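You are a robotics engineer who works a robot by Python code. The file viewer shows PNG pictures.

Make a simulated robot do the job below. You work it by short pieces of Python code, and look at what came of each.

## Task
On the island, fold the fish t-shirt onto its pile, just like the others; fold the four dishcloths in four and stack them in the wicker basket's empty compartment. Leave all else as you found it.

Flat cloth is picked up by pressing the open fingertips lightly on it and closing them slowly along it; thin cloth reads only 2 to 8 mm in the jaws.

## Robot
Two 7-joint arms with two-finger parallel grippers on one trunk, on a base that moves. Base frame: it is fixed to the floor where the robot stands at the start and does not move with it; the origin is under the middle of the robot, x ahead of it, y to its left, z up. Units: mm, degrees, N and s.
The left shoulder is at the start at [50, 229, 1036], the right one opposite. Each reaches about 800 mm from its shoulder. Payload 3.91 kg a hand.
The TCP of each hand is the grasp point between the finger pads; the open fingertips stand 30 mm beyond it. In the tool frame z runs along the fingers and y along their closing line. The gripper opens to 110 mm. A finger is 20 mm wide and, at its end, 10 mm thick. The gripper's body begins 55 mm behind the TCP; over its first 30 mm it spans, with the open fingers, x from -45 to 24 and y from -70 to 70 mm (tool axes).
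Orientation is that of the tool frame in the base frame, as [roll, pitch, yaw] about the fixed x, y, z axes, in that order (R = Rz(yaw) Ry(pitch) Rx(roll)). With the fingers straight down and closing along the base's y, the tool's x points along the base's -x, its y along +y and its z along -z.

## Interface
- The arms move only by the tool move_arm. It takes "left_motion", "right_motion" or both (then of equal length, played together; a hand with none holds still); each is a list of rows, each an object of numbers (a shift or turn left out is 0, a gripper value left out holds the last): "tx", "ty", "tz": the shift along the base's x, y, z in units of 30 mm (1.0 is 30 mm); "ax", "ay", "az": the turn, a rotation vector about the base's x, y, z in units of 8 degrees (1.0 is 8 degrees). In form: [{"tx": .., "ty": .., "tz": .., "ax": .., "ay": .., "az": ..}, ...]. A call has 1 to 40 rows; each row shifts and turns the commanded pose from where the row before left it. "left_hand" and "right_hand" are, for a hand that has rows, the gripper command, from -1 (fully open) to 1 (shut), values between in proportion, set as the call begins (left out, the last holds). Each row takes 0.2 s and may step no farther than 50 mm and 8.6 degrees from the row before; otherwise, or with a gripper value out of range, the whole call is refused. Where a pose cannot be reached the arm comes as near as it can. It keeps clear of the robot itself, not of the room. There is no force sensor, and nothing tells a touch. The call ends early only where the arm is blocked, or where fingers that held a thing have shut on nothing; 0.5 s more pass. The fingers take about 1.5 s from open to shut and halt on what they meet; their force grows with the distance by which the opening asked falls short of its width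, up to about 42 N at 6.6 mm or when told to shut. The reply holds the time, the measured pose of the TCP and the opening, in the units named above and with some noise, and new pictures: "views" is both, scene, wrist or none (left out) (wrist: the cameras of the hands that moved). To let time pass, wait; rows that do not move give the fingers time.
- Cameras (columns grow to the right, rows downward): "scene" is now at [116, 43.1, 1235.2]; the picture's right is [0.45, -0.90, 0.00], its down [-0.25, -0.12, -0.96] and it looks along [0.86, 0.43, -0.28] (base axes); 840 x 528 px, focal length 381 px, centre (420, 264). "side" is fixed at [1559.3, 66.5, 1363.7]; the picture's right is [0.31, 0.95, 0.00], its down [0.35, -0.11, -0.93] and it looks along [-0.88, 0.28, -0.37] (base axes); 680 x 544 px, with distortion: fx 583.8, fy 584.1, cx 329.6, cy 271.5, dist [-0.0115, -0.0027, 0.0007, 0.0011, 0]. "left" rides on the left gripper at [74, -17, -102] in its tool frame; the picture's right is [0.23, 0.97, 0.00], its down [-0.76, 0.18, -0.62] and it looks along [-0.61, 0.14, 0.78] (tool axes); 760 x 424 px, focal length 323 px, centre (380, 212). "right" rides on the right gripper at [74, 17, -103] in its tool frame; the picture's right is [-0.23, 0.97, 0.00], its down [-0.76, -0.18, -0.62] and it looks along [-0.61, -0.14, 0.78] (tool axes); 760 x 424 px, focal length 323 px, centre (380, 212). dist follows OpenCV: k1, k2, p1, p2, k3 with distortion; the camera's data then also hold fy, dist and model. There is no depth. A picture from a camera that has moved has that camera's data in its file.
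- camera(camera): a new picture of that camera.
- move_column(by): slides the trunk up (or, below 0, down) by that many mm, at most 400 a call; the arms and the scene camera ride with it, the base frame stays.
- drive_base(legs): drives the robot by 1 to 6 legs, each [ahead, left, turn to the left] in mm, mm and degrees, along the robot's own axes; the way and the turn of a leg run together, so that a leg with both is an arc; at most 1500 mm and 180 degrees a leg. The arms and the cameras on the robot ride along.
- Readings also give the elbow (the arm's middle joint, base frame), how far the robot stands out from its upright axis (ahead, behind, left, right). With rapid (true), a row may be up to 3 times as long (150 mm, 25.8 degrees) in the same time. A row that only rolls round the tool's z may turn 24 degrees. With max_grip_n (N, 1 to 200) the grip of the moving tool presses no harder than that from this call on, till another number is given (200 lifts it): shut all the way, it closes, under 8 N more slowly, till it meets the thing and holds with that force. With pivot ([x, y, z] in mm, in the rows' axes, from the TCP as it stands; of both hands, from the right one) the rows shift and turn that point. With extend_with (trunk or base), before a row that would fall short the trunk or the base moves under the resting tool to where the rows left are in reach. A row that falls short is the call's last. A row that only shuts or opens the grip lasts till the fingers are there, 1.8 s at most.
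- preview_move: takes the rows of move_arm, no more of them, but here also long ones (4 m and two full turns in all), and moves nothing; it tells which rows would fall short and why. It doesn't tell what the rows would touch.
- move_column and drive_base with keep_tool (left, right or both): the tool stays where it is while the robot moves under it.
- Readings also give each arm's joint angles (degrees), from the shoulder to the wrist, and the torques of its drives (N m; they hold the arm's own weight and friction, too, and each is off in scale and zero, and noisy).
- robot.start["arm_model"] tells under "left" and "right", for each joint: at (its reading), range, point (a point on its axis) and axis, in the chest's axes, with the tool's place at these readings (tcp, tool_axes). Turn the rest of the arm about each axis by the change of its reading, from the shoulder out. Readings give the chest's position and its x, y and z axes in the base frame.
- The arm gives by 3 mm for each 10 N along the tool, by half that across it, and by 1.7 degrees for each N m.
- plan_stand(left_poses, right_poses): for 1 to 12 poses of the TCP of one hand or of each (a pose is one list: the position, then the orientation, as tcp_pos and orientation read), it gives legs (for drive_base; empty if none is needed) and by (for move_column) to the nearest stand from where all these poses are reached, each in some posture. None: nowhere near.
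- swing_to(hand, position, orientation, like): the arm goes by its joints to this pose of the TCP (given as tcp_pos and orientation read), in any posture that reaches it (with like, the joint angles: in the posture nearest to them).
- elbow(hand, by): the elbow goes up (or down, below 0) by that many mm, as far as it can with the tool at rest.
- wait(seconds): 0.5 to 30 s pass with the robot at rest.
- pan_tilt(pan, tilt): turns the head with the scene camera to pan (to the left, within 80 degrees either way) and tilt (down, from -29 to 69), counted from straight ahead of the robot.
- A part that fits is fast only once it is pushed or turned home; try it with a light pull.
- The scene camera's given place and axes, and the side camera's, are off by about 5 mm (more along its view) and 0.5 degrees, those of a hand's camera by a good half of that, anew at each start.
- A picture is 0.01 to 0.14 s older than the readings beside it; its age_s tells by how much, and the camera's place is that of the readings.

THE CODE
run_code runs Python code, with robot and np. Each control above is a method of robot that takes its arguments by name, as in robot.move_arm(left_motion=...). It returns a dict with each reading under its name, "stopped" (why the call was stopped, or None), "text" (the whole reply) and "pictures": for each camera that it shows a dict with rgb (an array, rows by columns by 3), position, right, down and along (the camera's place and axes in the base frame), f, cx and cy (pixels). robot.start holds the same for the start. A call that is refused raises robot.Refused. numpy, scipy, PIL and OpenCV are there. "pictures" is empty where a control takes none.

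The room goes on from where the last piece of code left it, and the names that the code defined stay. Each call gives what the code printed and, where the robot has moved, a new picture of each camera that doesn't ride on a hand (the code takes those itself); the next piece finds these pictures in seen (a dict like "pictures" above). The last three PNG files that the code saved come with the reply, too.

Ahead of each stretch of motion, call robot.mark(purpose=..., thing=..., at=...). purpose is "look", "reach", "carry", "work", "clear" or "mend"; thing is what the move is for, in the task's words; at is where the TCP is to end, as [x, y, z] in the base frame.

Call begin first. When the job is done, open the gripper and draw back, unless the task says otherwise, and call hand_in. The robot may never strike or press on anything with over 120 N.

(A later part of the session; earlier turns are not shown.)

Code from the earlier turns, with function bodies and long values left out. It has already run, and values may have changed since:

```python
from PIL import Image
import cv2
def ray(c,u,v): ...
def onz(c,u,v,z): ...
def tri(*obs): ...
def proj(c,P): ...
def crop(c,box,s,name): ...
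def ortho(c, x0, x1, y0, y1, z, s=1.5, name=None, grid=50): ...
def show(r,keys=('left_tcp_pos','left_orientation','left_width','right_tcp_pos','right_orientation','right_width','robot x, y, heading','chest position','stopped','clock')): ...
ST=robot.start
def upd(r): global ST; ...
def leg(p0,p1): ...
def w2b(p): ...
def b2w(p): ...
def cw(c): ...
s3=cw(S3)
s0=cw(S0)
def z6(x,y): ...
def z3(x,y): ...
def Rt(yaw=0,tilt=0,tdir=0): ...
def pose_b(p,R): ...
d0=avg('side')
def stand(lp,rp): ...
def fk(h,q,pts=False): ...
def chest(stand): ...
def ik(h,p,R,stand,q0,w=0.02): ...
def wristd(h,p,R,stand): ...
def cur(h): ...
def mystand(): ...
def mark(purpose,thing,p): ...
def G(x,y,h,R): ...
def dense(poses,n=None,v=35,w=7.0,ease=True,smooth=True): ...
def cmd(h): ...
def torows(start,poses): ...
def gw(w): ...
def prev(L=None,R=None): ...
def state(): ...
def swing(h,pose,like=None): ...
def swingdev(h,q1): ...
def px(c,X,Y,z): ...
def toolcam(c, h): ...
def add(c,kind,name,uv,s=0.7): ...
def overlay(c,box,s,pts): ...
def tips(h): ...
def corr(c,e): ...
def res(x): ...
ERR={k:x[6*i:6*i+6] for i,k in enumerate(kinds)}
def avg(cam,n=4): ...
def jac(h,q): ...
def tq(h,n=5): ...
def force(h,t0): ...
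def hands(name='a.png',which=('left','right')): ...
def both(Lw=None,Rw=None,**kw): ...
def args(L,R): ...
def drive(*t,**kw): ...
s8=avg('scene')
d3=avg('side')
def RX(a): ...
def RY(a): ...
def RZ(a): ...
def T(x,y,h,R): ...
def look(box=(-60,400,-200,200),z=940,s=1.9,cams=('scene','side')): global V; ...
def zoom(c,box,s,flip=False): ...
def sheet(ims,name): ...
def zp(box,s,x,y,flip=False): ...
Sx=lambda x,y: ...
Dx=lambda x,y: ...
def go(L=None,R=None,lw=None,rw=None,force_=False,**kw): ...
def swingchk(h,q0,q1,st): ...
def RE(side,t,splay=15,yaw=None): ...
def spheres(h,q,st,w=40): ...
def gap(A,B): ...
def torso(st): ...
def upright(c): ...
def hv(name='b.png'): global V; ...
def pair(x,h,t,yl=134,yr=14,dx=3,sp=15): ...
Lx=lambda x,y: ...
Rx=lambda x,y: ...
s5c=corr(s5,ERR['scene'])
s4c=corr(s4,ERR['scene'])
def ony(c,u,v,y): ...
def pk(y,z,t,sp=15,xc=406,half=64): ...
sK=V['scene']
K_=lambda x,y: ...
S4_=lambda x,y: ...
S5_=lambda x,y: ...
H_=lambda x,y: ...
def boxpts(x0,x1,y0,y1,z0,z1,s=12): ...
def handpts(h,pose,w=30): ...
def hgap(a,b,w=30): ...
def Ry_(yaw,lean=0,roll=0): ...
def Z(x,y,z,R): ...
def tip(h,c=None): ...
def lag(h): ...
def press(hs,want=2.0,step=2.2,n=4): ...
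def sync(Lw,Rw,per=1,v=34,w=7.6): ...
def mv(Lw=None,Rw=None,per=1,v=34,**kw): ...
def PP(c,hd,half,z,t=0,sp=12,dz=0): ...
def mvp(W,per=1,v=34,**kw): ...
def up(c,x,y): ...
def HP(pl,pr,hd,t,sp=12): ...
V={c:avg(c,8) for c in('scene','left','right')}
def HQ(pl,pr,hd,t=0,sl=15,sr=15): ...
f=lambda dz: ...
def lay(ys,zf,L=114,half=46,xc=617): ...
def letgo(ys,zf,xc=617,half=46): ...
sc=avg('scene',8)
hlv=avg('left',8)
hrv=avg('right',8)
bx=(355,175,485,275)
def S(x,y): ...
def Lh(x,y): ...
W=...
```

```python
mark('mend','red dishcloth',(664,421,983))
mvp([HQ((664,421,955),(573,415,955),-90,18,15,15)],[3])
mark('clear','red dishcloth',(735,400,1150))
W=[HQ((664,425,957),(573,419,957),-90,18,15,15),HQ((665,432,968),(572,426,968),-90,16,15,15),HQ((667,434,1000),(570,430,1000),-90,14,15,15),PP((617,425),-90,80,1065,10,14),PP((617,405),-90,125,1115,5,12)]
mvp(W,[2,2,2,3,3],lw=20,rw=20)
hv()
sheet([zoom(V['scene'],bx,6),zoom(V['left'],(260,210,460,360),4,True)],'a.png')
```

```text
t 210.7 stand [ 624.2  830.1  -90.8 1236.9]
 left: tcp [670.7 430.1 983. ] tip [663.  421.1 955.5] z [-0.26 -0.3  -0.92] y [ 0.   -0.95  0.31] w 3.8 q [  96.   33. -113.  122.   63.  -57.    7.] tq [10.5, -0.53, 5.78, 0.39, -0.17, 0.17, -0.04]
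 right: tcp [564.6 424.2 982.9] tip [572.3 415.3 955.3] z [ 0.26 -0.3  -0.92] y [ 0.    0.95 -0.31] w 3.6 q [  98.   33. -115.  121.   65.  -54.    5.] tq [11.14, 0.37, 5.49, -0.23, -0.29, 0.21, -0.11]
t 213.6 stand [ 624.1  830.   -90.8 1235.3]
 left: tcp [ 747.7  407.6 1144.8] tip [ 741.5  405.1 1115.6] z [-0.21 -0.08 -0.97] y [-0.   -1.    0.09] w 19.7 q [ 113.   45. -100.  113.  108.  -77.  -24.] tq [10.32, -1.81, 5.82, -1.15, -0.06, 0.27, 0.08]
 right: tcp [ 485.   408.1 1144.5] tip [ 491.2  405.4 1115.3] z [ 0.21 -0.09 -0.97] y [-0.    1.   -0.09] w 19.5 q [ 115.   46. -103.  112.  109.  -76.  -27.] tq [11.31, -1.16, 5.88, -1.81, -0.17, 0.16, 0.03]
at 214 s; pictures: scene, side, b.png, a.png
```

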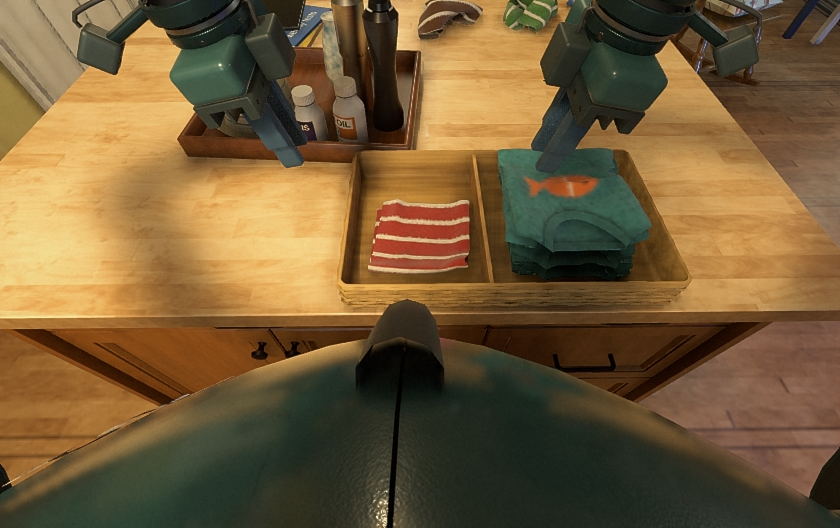

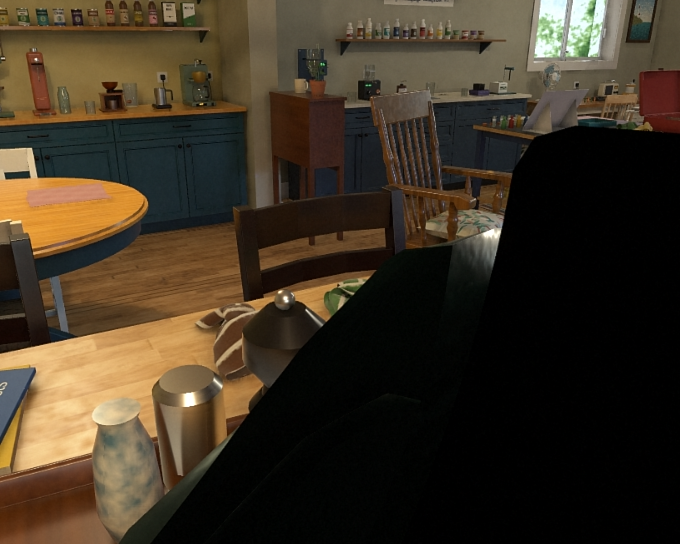

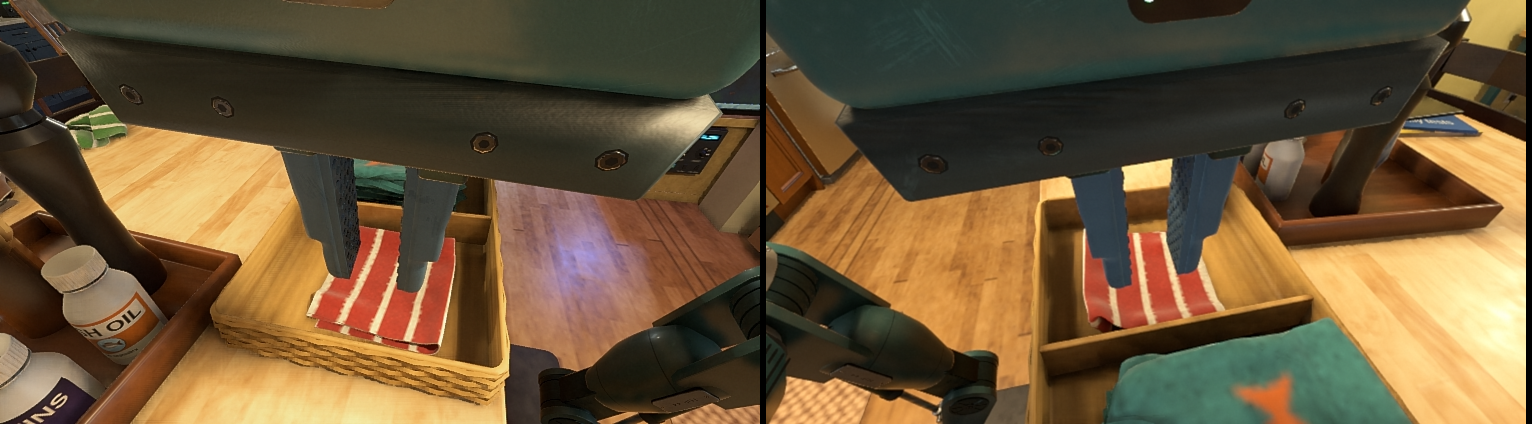

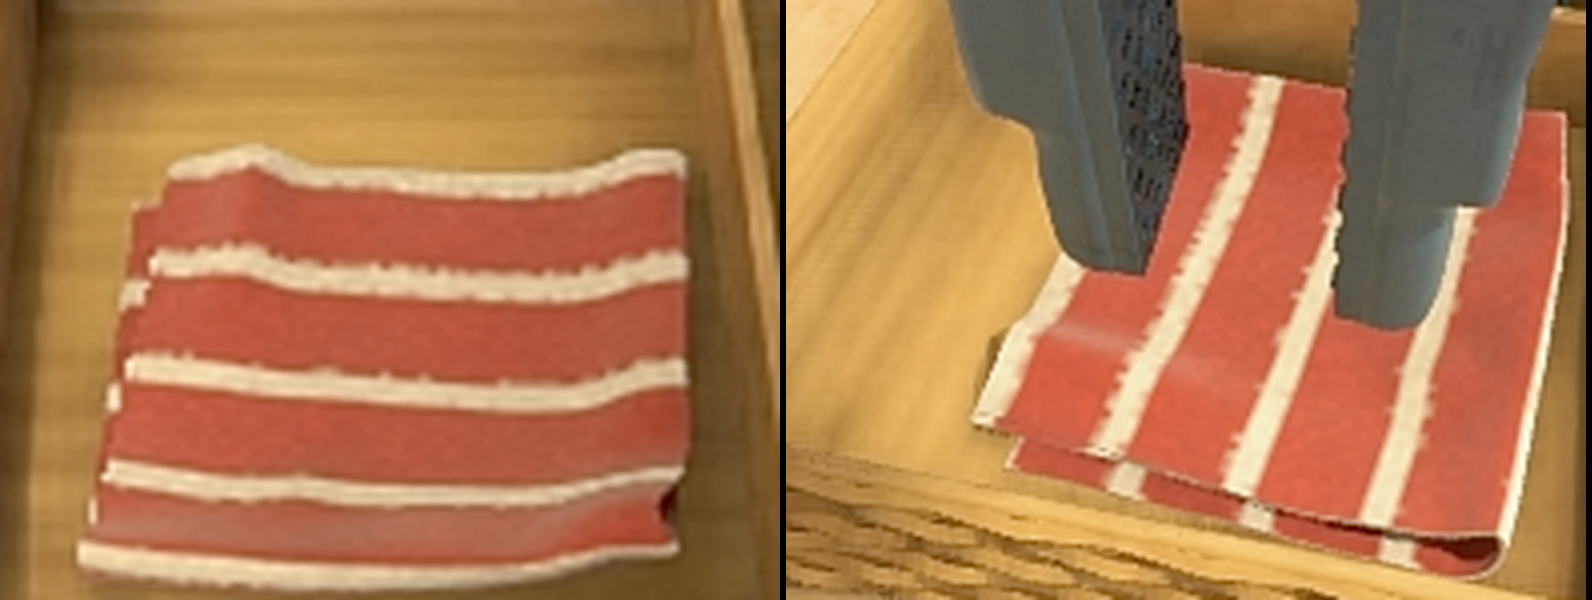

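```python
s3c=corr(s3,ERR['scene']);s0c=corr(s0,ERR['scene']);d0c=corr(d0,ERR['side'])
def pz(c,P,half,s):
    (u,v),=proj(c,P)[0];b=(int(u-half[0]),int(v-half[1]),int(u+half[0]),int(v+half[1]));return zoom(c,b,s),b
PB,PG,PN=(130,-390,950),(340,-375,950),(580,-350,950)
ims=[];
for c_ in (s4c,s5c,s8,s3c,s0c,d3,sK):
    print([np.round(proj(c_,P)[0][0]) for P in (PB,PG,PN)])
Image.fromarray(np.vstack([np.hstack([s5c['rgb'],s3c['rgb']]),np.hstack([s0c['rgb'],s4c['rgb']])])).save('a.png')
```

```text
[array([642., 253.]), array([589., 176.]), array([546., 117.])]
[array([665., 267.]), array([627., 164.]), array([594.,  86.])]
[array([664., 267.]), array([627., 165.]), array([594.,  86.])]
[array([461., 156.]), array([539., 130.]), array([611., 104.])]
[array([290., 301.]), array([389., 309.]), array([518., 318.])]
[array([448., 275.]), array([357., 299.]), array([229., 336.])]
[array([532.,   6.]), array([452.,   8.]), array([359.,  13.])]
at 214 s; pictures: a.png
```

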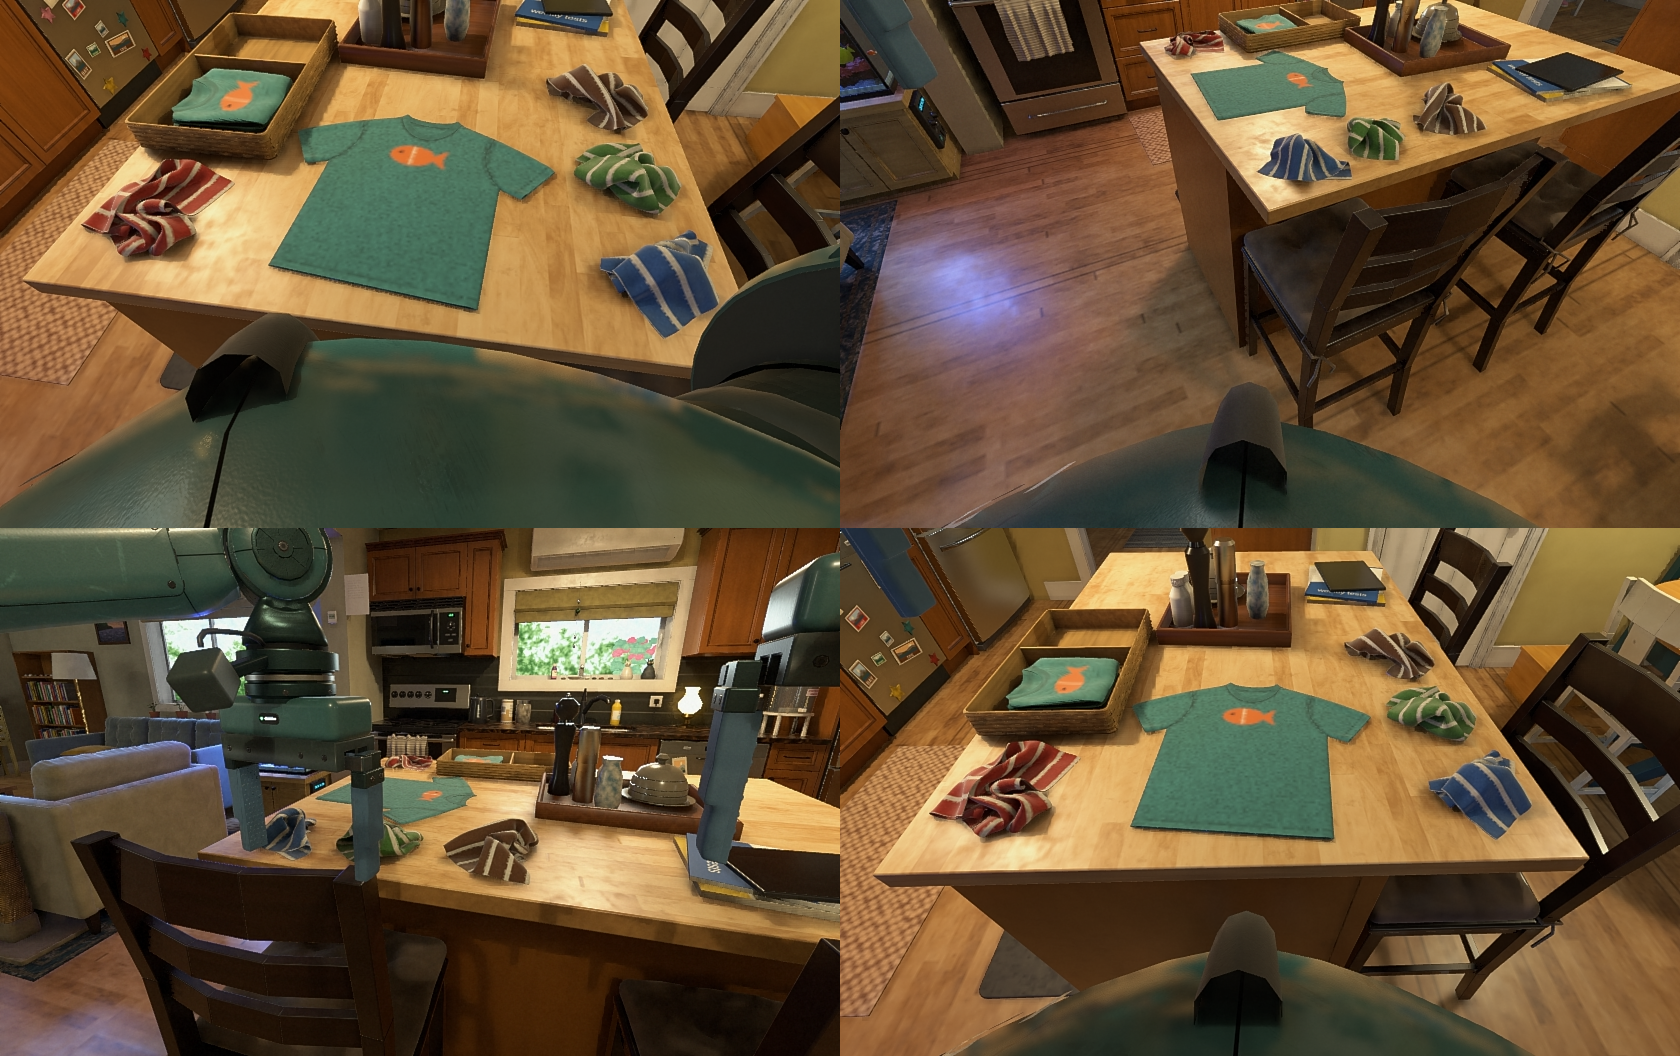

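```python
scK=V['scene']
BX={}
def panel(nm,P,cams,name,half=(70,58),s=5.5):
    ims=[]
    for k,c_ in cams.items():
        im,b=pz(c_,P,half,s);BX[nm,k]=(c_,b,s);im=im.copy();cv2.putText(im,k,(4,18),0,.6,(255,255,0),1,cv2.LINE_AA);ims.append(im)
    rows=[np.hstack(ims[i:i+2]) for i in range(0,len(ims),2)]
    Image.fromarray(np.vstack(rows)).save(name)
cams=dict(s5=s5c,s3=s3c,s0=s0c,side=d3)
panel('b',PB,cams,'a.png');panel('g',PG,cams,'b.png');panel('n',PN,cams,'c.png')
```

```text
at 214 s; pictures: a.png, b.png, c.png
```

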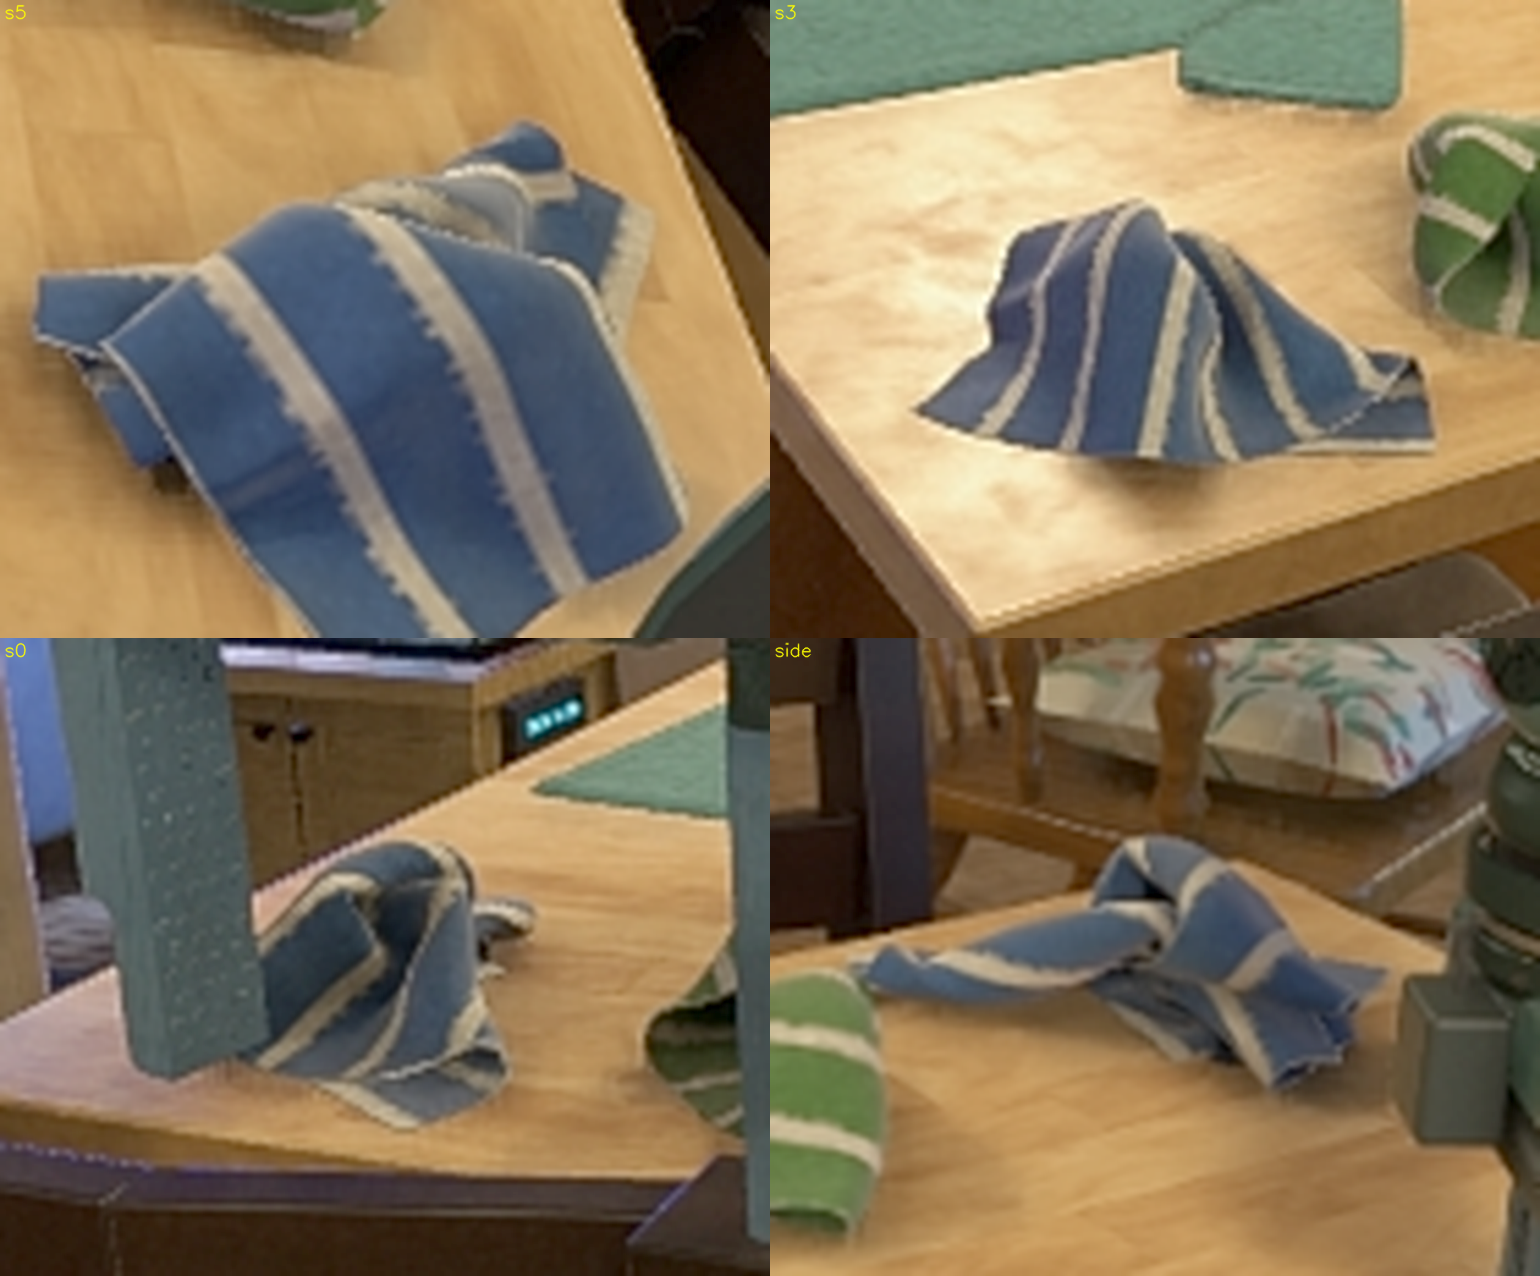

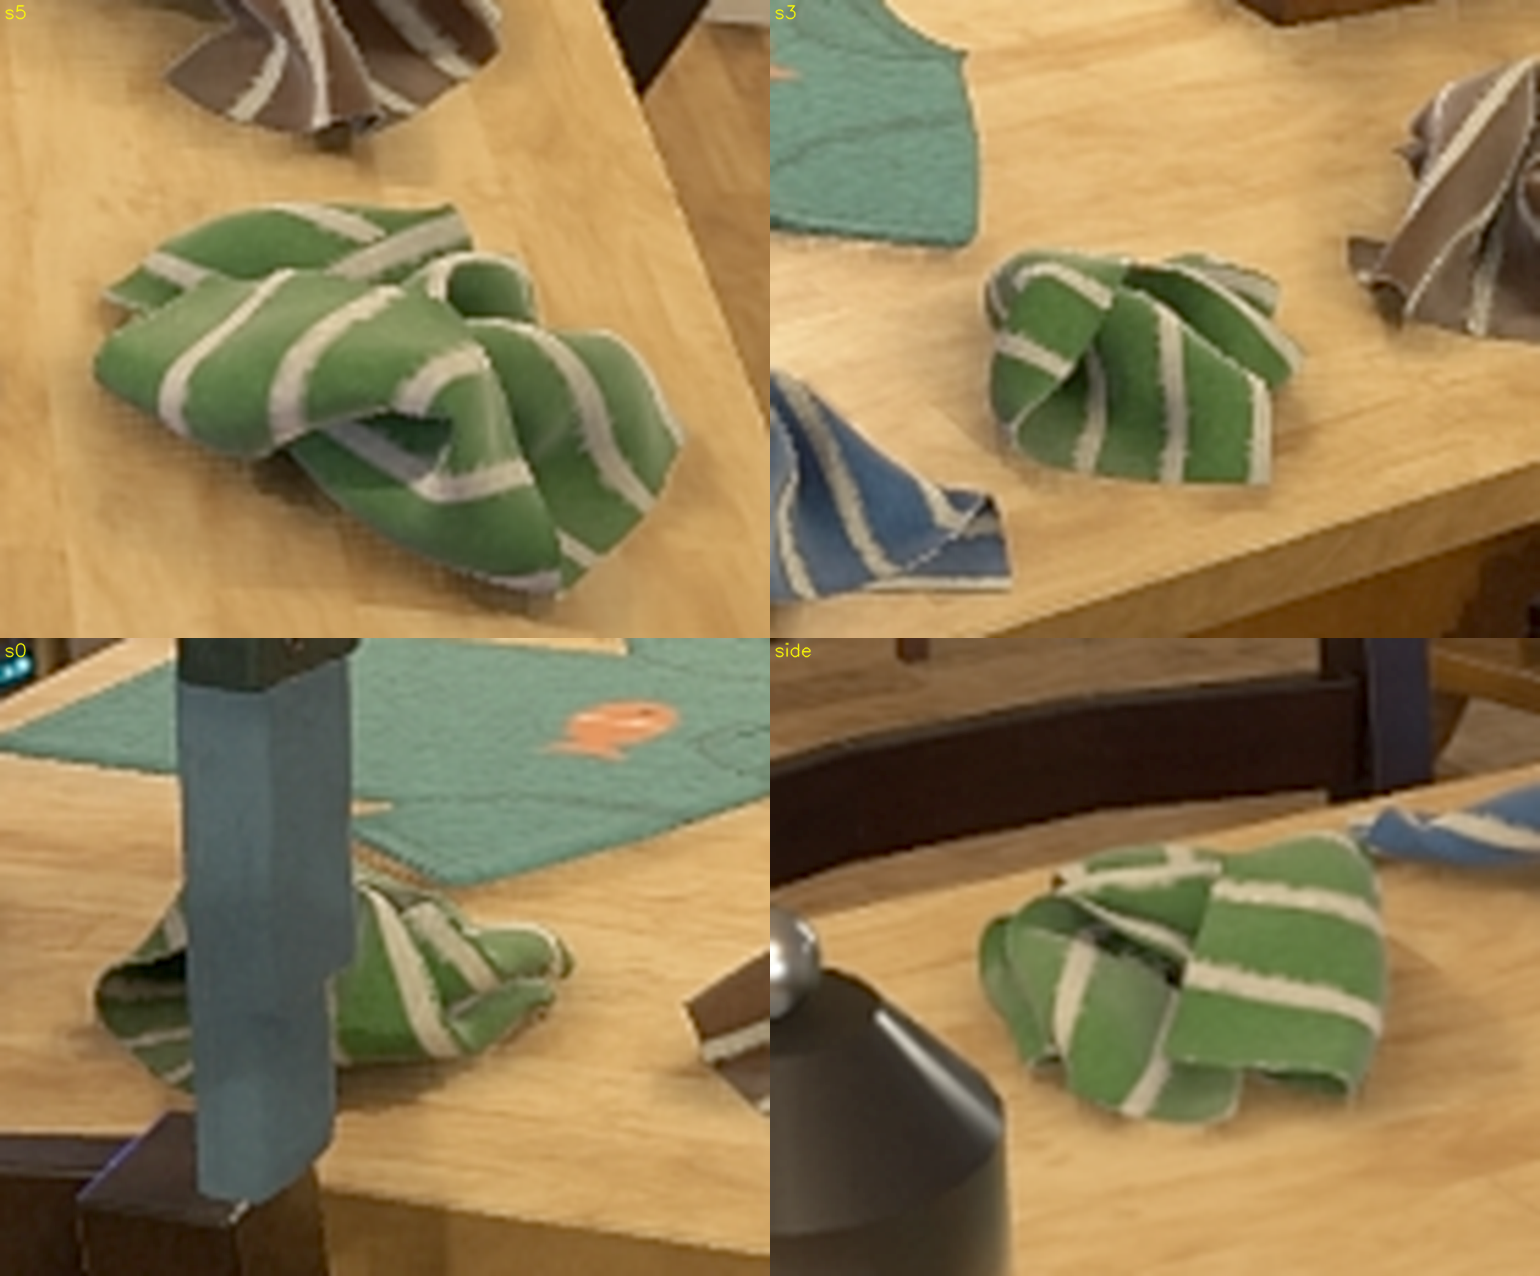

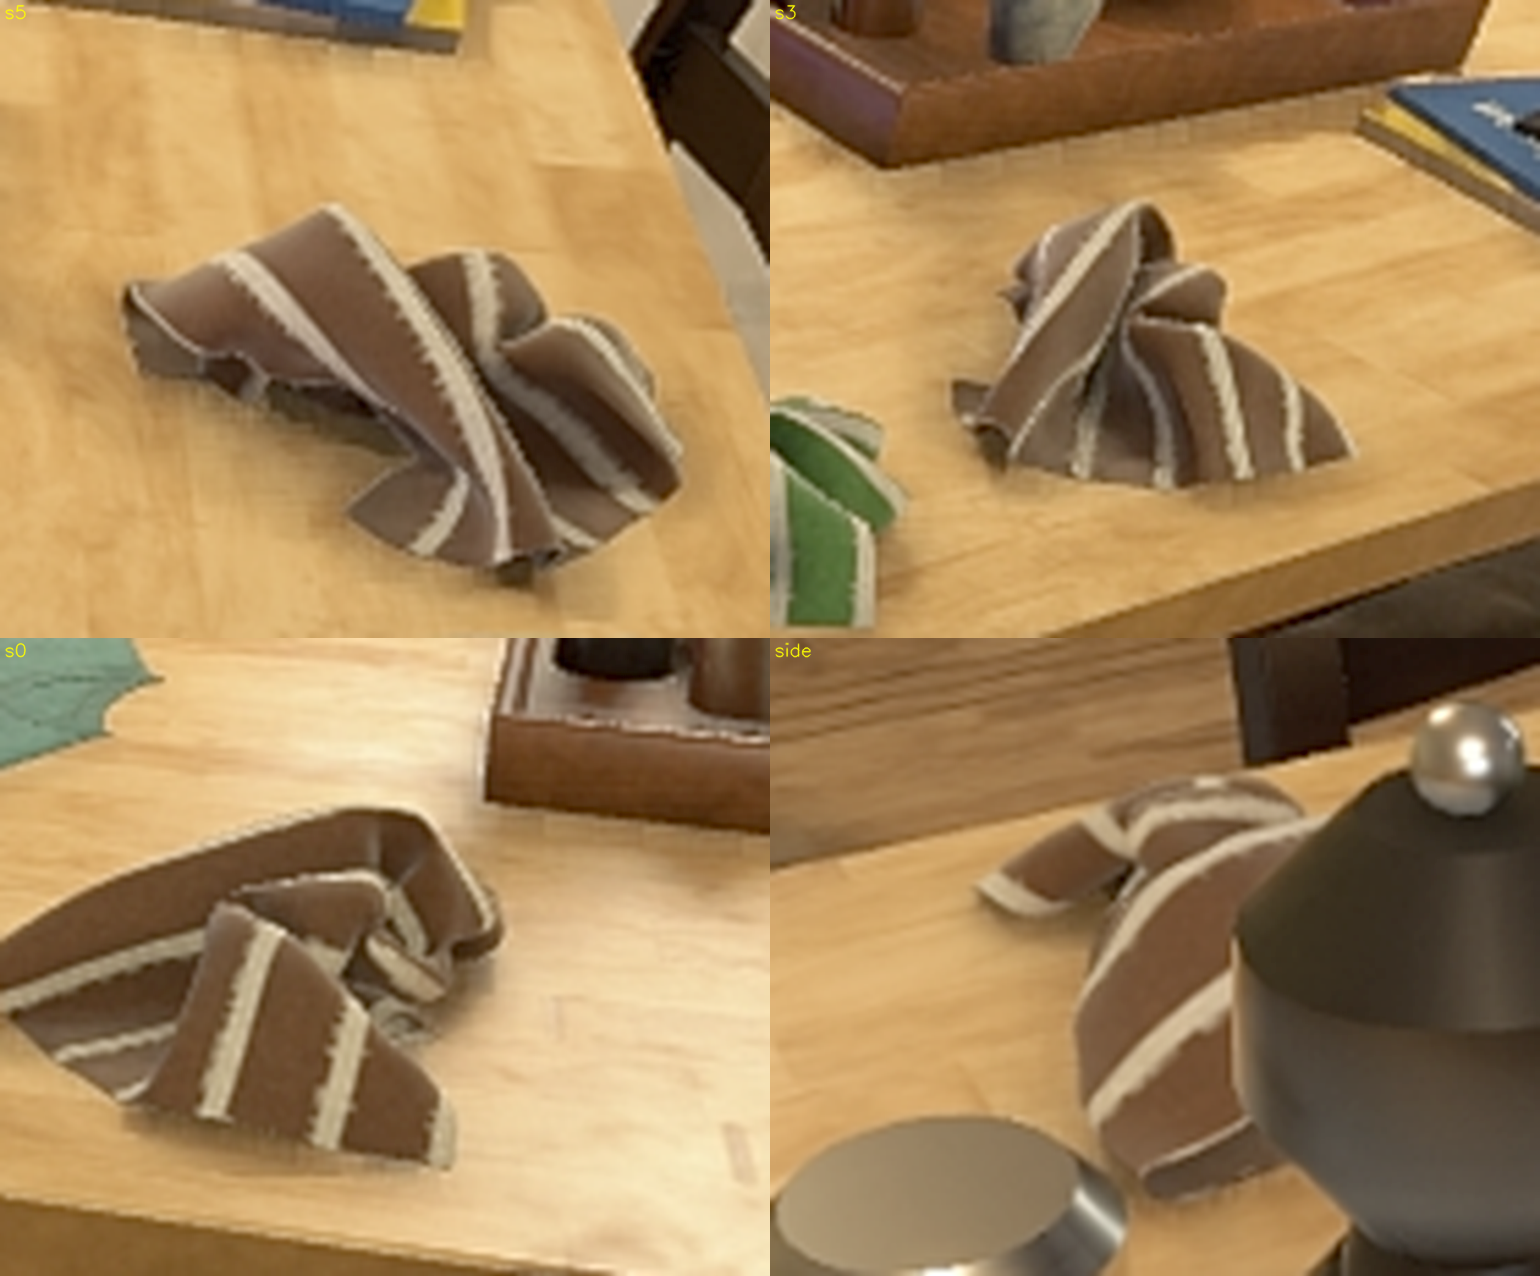

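```python
OFF=dict(s5=(0,0),s3=(770,0),s0=(0,638),side=(770,638))
def O(nm,k,x,y):
    c_,b,s=BX[nm,k];return (c_,*zp(b,s,x-OFF[k][0],y-OFF[k][1]))
print('B1',tri(O('b','s3',915,410),O('b','side',1388,970),(s5c,669,337.5)))
print('B2',tri(O('b','s3',1436,450),O('b','s5',652,212),O('b','s0',410,1130)))
print('Bfold',tri(O('b','s3',1414,357),O('b','s5',560,150),O('b','s0',497,1047)))
print('N1',tri(O('n','s3',950,380),O('n','s5',345,513)))
print('N2',tri(O('n','s3',1357,457),O('n','s0',450,1170),O('n','side',975,888)))
print('G2',tri(O('g','s3',1271,485),O('g','s5',685,440)))
print('G1',tri(O('g','side',1168,1062),O('g','s5',160,312)))
print('Gtop',tri(O('g','side',1217,880),O('g','s5',402,288),O('g','s3',1112,296)))
Image.fromarray(np.hstack([ortho(c_,0,720,-520,-220,937,1.6,None,50) for c_ in (s5c,s3c,s0c)])).save('a.png')
```

```text
B1 (array([  32.1, -380.7,  934.1]), [1.8, 1.8, 1.3])
B2 (array([ 195.2, -480.4,  931.7]), [0.9, 1.6, 1.4])
Bfold (array([ 204.3, -447.6,  947.5]), [1.9, 6.1, 4.7])
N1 (array([ 481.7, -328.3,  935. ]), [0.2, 0.2])
N2 (array([ 602. , -452.7,  931.3]), [1.5, 0.9, 2.0])
G2 (array([ 324.2, -468.6,  930.7]), [1.6, 1.6])
G1 (array([ 363.8, -321.2,  935.9]), [8.5, 8.5])
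Gtop (array([ 321. , -368.6,  971.4]), [5.2, 5.6, 8.8])
at 214 s; pictures: a.png
```

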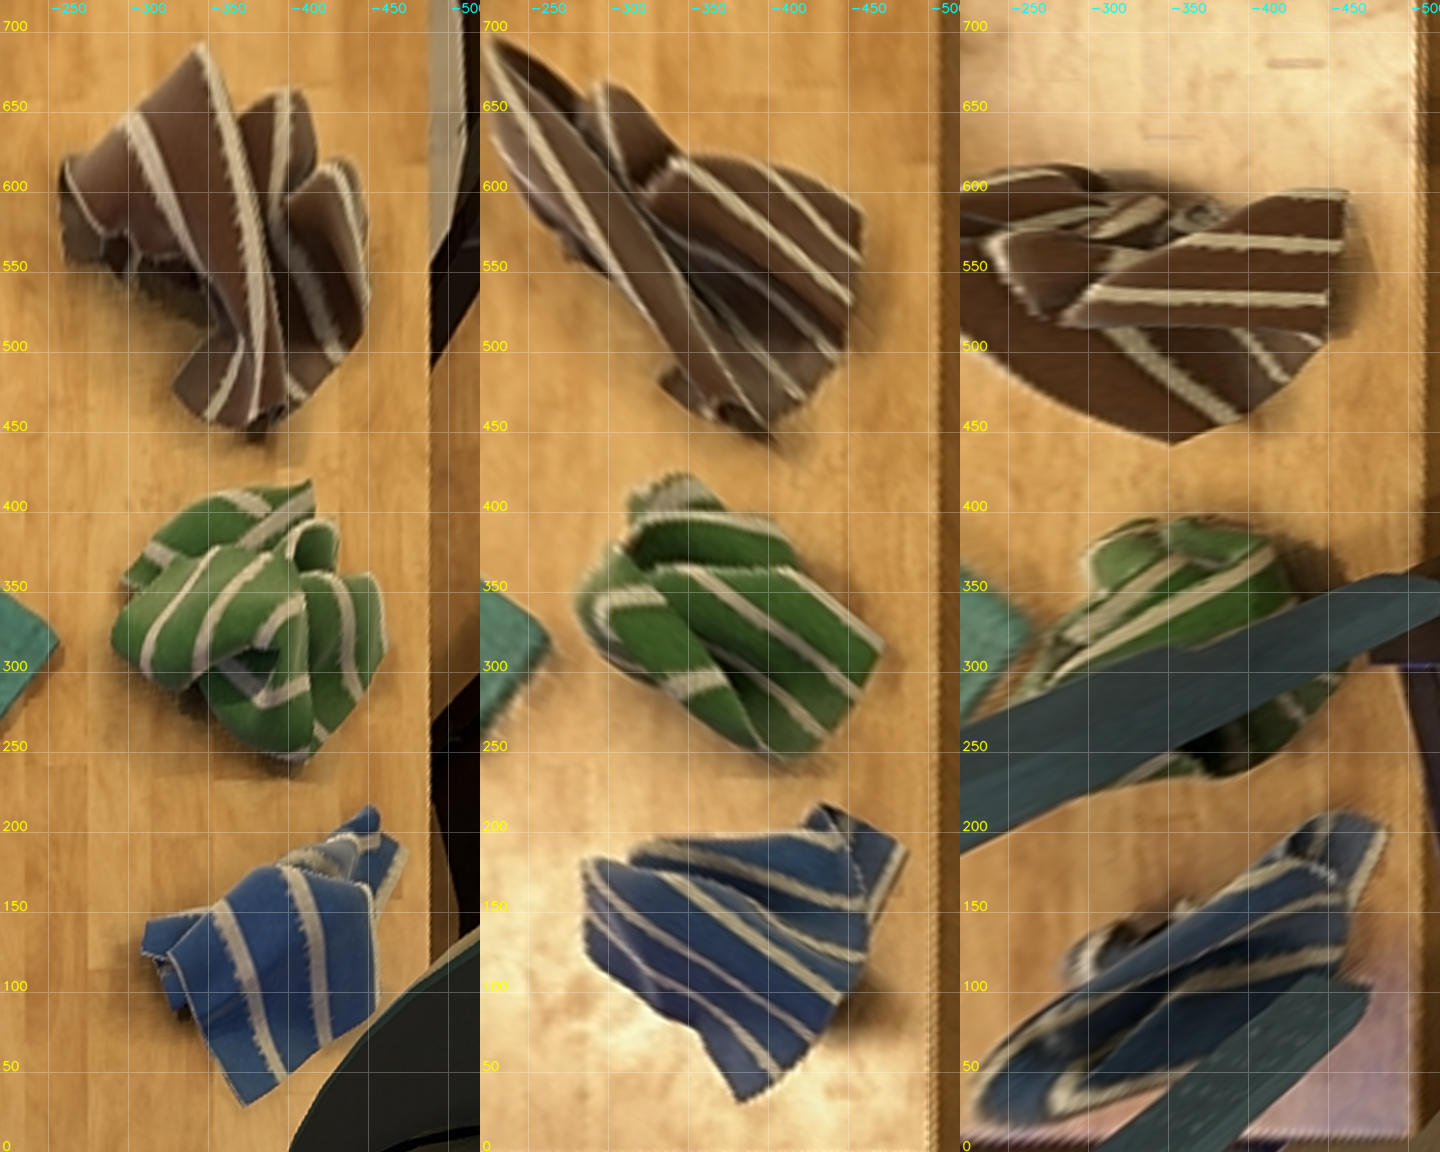

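```python
b3=(490,130,740,340);bd=(215,175,425,310);b0=(50,290,400,420)
sheet([zoom(s3c,b3,3.4),zoom(d3,bd,3.6)],'a.png');sheet([zoom(s0c,b0,3),zoom(s4c,(640,90,840,330),2.6)],'b.png')
```

```text
at 214 s; pictures: a.png, b.png
```

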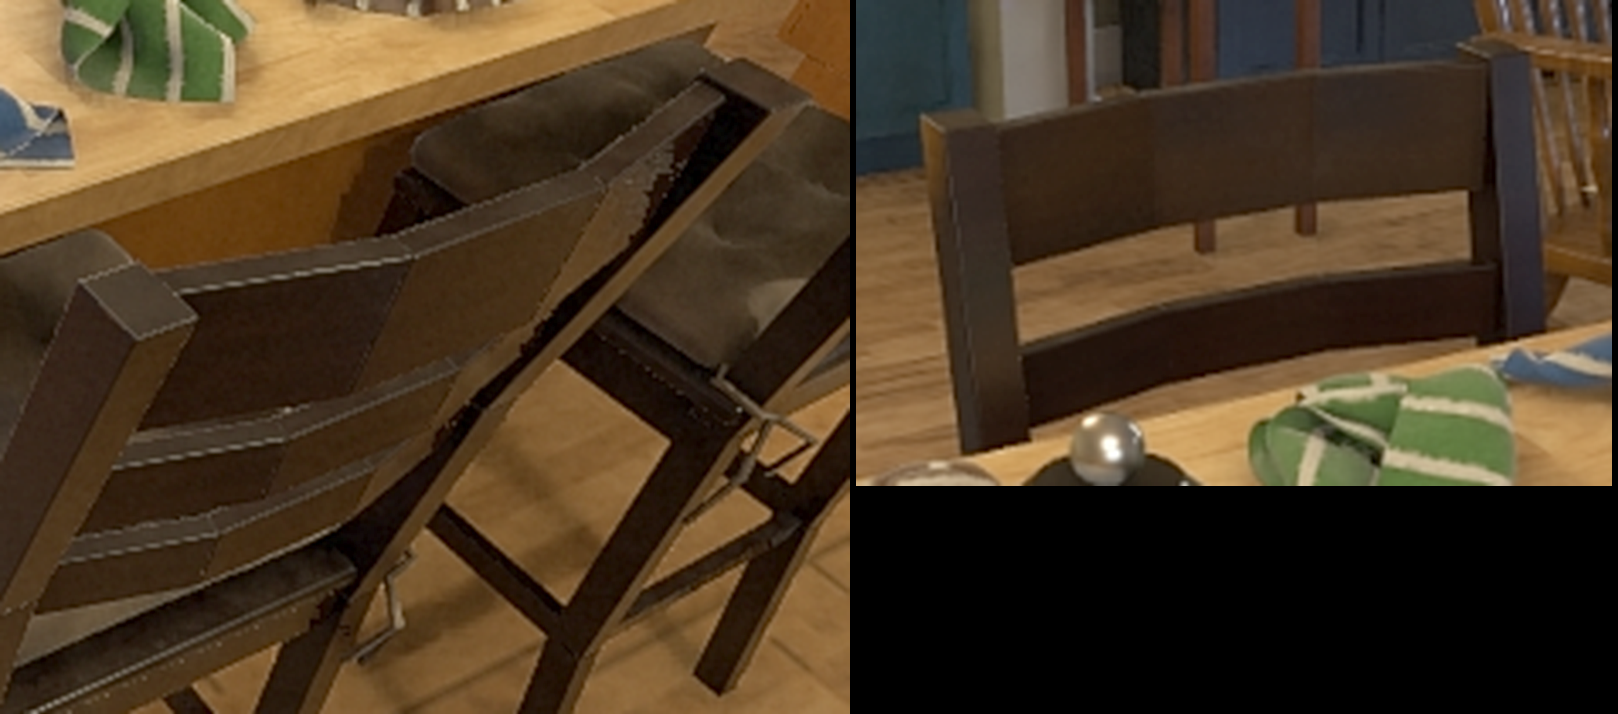

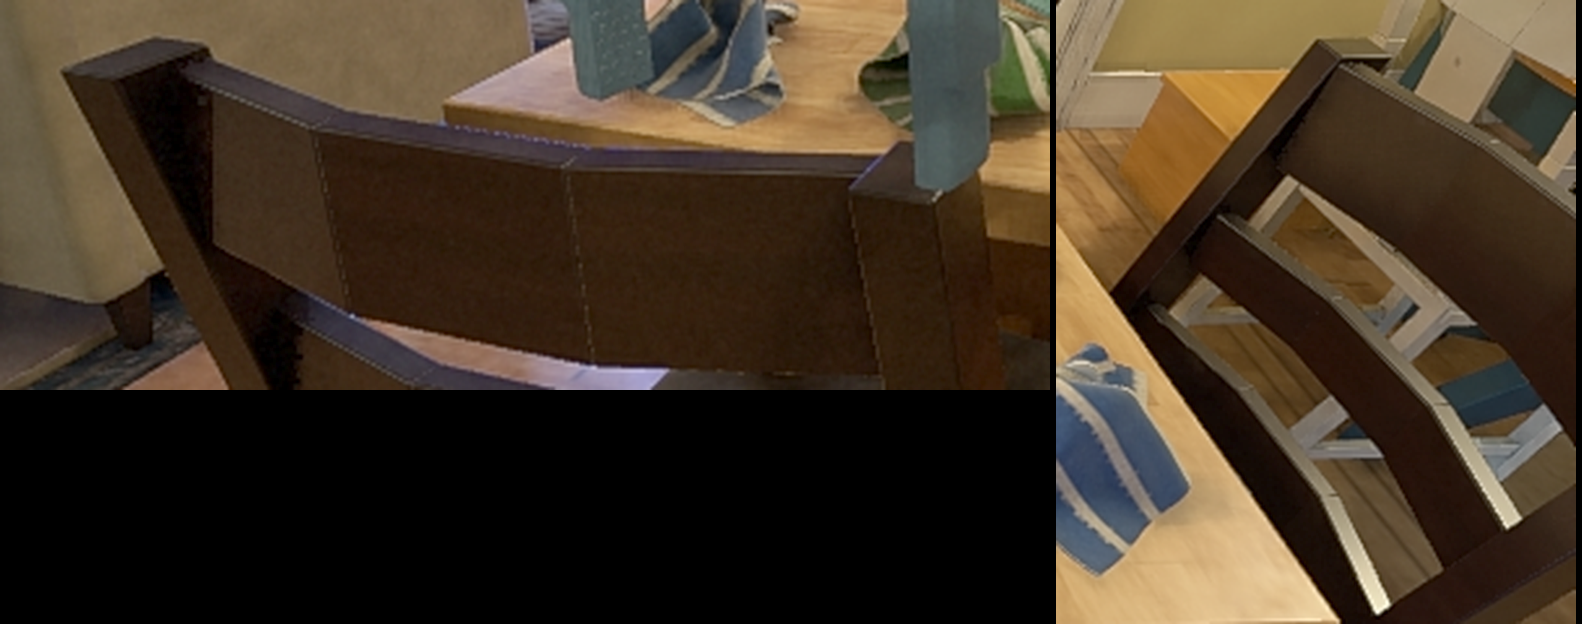

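```python
A3=lambda x,y:(s3c,*zp(b3,3.4,x,y));AD=lambda x,y:(d3,*zp(bd,3.6,x-856,y));A0=lambda x,y:(s0c,*zp(b0,3,x,y))
print('post1 front -X',tri(A3(80,283),AD(1530,52),A0(155,38)))
print('post1 back -X',tri(A3(137,341),A0(63,72)))
print('post2 front +X',tri(A3(742,58),AD(945,128)))
print('post2 back +X',tri(A3(812,100),A0(935,205),AD(922,115)))
print({k:ST[k] for k in ST if 'stand' in k or 'elbow' in k})
```

```text
post1 front -X (array([  42. , -673.6, 1046.1]), [2.0, 1.9, 1.1])
post1 back -X (array([  41. , -709.9, 1044.9]), [1.0, 1.0])
post2 front +X (array([ 437. , -673.6, 1045.9]), [3.1, 3.1])
post2 back +X (array([ 437.9, -710.9, 1044.6]), [3.5, 1.2, 2.8])
{'left_elbow': [1747.9, -139.2, 1324.0], 'right_elbow': [1604.1, 721.0, 1330.0], 'stands out': [480.0, 300.0, 500.0, 500.0]}
at 214 s; pictures: none, as the robot has not moved
```

```python
st=(-315,-420,0,1235)
pL=Z(48,-378,935,RZ(40)@RE('left',0,8));pR=Z(182,-470,935,RZ(-27)@RE('right',0,4))
print(ik('left',*pL,st,ST['left_joint angles']),ik('right',*pR,st,ST['right_joint angles']),hgap(pL,pR))
mark('reach','blue dishcloth',(110,-300,1145))
drive((0,862,-90),(-365,480,0),(-315,-420,0))
hv();state()
```

```text
(array([  91.,   27., -107.,  119.,   77.,  -69.,   44.]), 0.0, array([  19.,  -65., 1234.])) (array([  96.,   18., -113.,   85.,   98.,  -65.,    1.]), 0.0, array([  34., -729., 1257.])) 45
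stand (np.float64(-297.2), np.float64(-444.7), 0.5, np.float64(1235.3)) None leg 2
 left: tcp [ 122.4 -312.2 1144.2] tip [ 125.1 -318.4 1115. ] z [ 0.09 -0.21 -0.97] y [1.   0.02 0.09] w 19.7 q [ 113.   45. -100.  113.  108.  -77.  -24.] tq [10.66, -1.12, 6.16, -1.6, 0.04, 0.22, 0.0]
 right: tcp [ 127.8 -574.3 1144.7] tip [ 130.4 -568.  1115.5] z [ 0.09  0.21 -0.97] y [-1.   -0.02 -0.09] w 19.5 q [ 115.   46. -103.  112.  109.  -76.  -27.] tq [11.24, -1.42, 5.97, -2.18, -0.09, 0.1, -0.03]
at 233 s; pictures: scene, side, b.png
```

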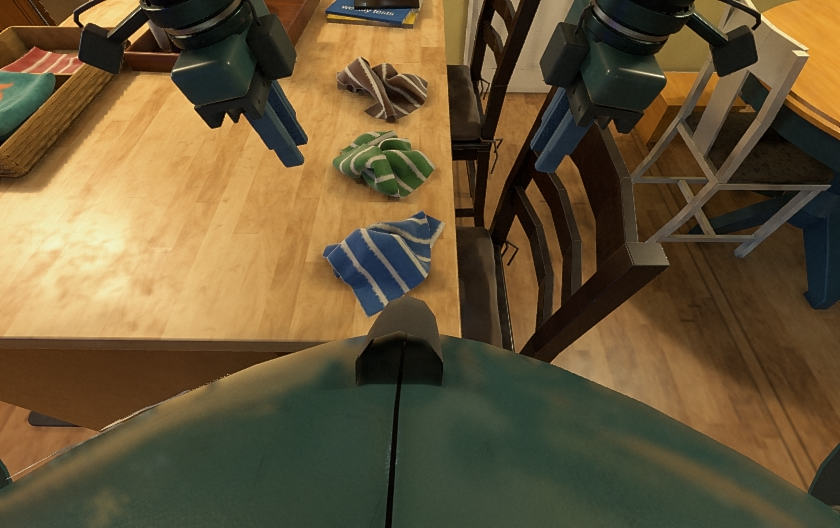

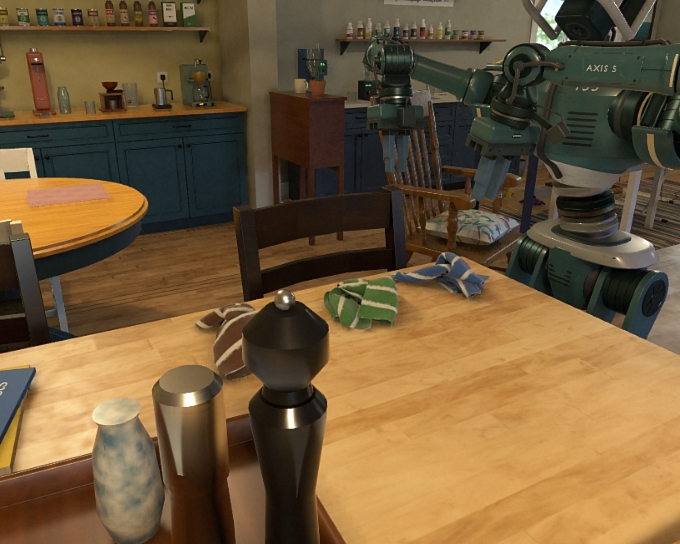

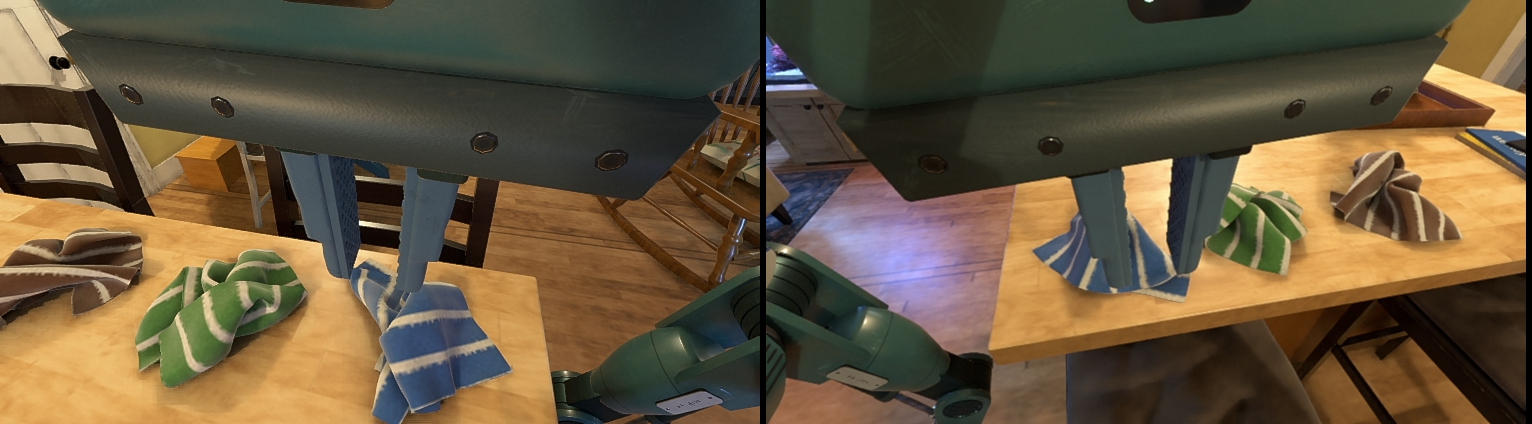

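```python
print(ST['text'][:1800])
VB={c:avg(c,6) for c in('scene','side','left','right')}
Image.fromarray(np.hstack([ortho(VB[c],-20,250,-510,-280,935,2.2,None,20) for c in('scene','left','right')])).save('a.png')
sheet([zoom(VB['scene'],(310,195,460,330),5),zoom(VB['left'],(330,245,530,424),4,True)],'b.png')
sheet([zoom(VB['right'],(255,170,555,320),5,True)],'c.png')
```

```text
clock: 232.8
left_tcp_pos: [721.2, 621.0, 1144.2]
left_orientation: [174.8, 12.0, 10.5]
left_width: 19.7
left_joint angles: [113.1, 45.0, -99.9, 112.7, 107.7, -77.0, -23.8]
left_joint torques: [10.66, -1.12, 6.16, -1.6, 0.04, 0.22, 0.0]
left_elbow: [992.0, 831.9, 1324.0]
right_tcp_pos: [464.4, 568.1, 1144.7]
right_orientation: [-174.5, 12.0, -167.1]
right_width: 19.5
right_joint angles: [115.3, 45.7, -102.7, 112.4, 108.8, -75.6, -26.7]
right_joint torques: [11.24, -1.42, 5.97, -2.18, -0.09, 0.1, -0.03]
right_elbow: [136.0, 670.1, 1330.0]
trunk travel left (down, up): [-455.0, 48.0]
robot x, y, heading: [513.1, 1007.7, -79.0]
stands out: [480.0, 300.0, 500.0, 500.0]
chest position: [514.7, 1009.5, 1235.3]
chest axes: [[0.1932, -0.9812, -0.0003], [0.9812, 0.1932, -0.0003], [0.0004, -0.0002, 1.0]]
head pan, tilt: [0.0, 55.0]
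cut short: leg 2
at 233 s; pictures: a.png, b.png, c.png
```

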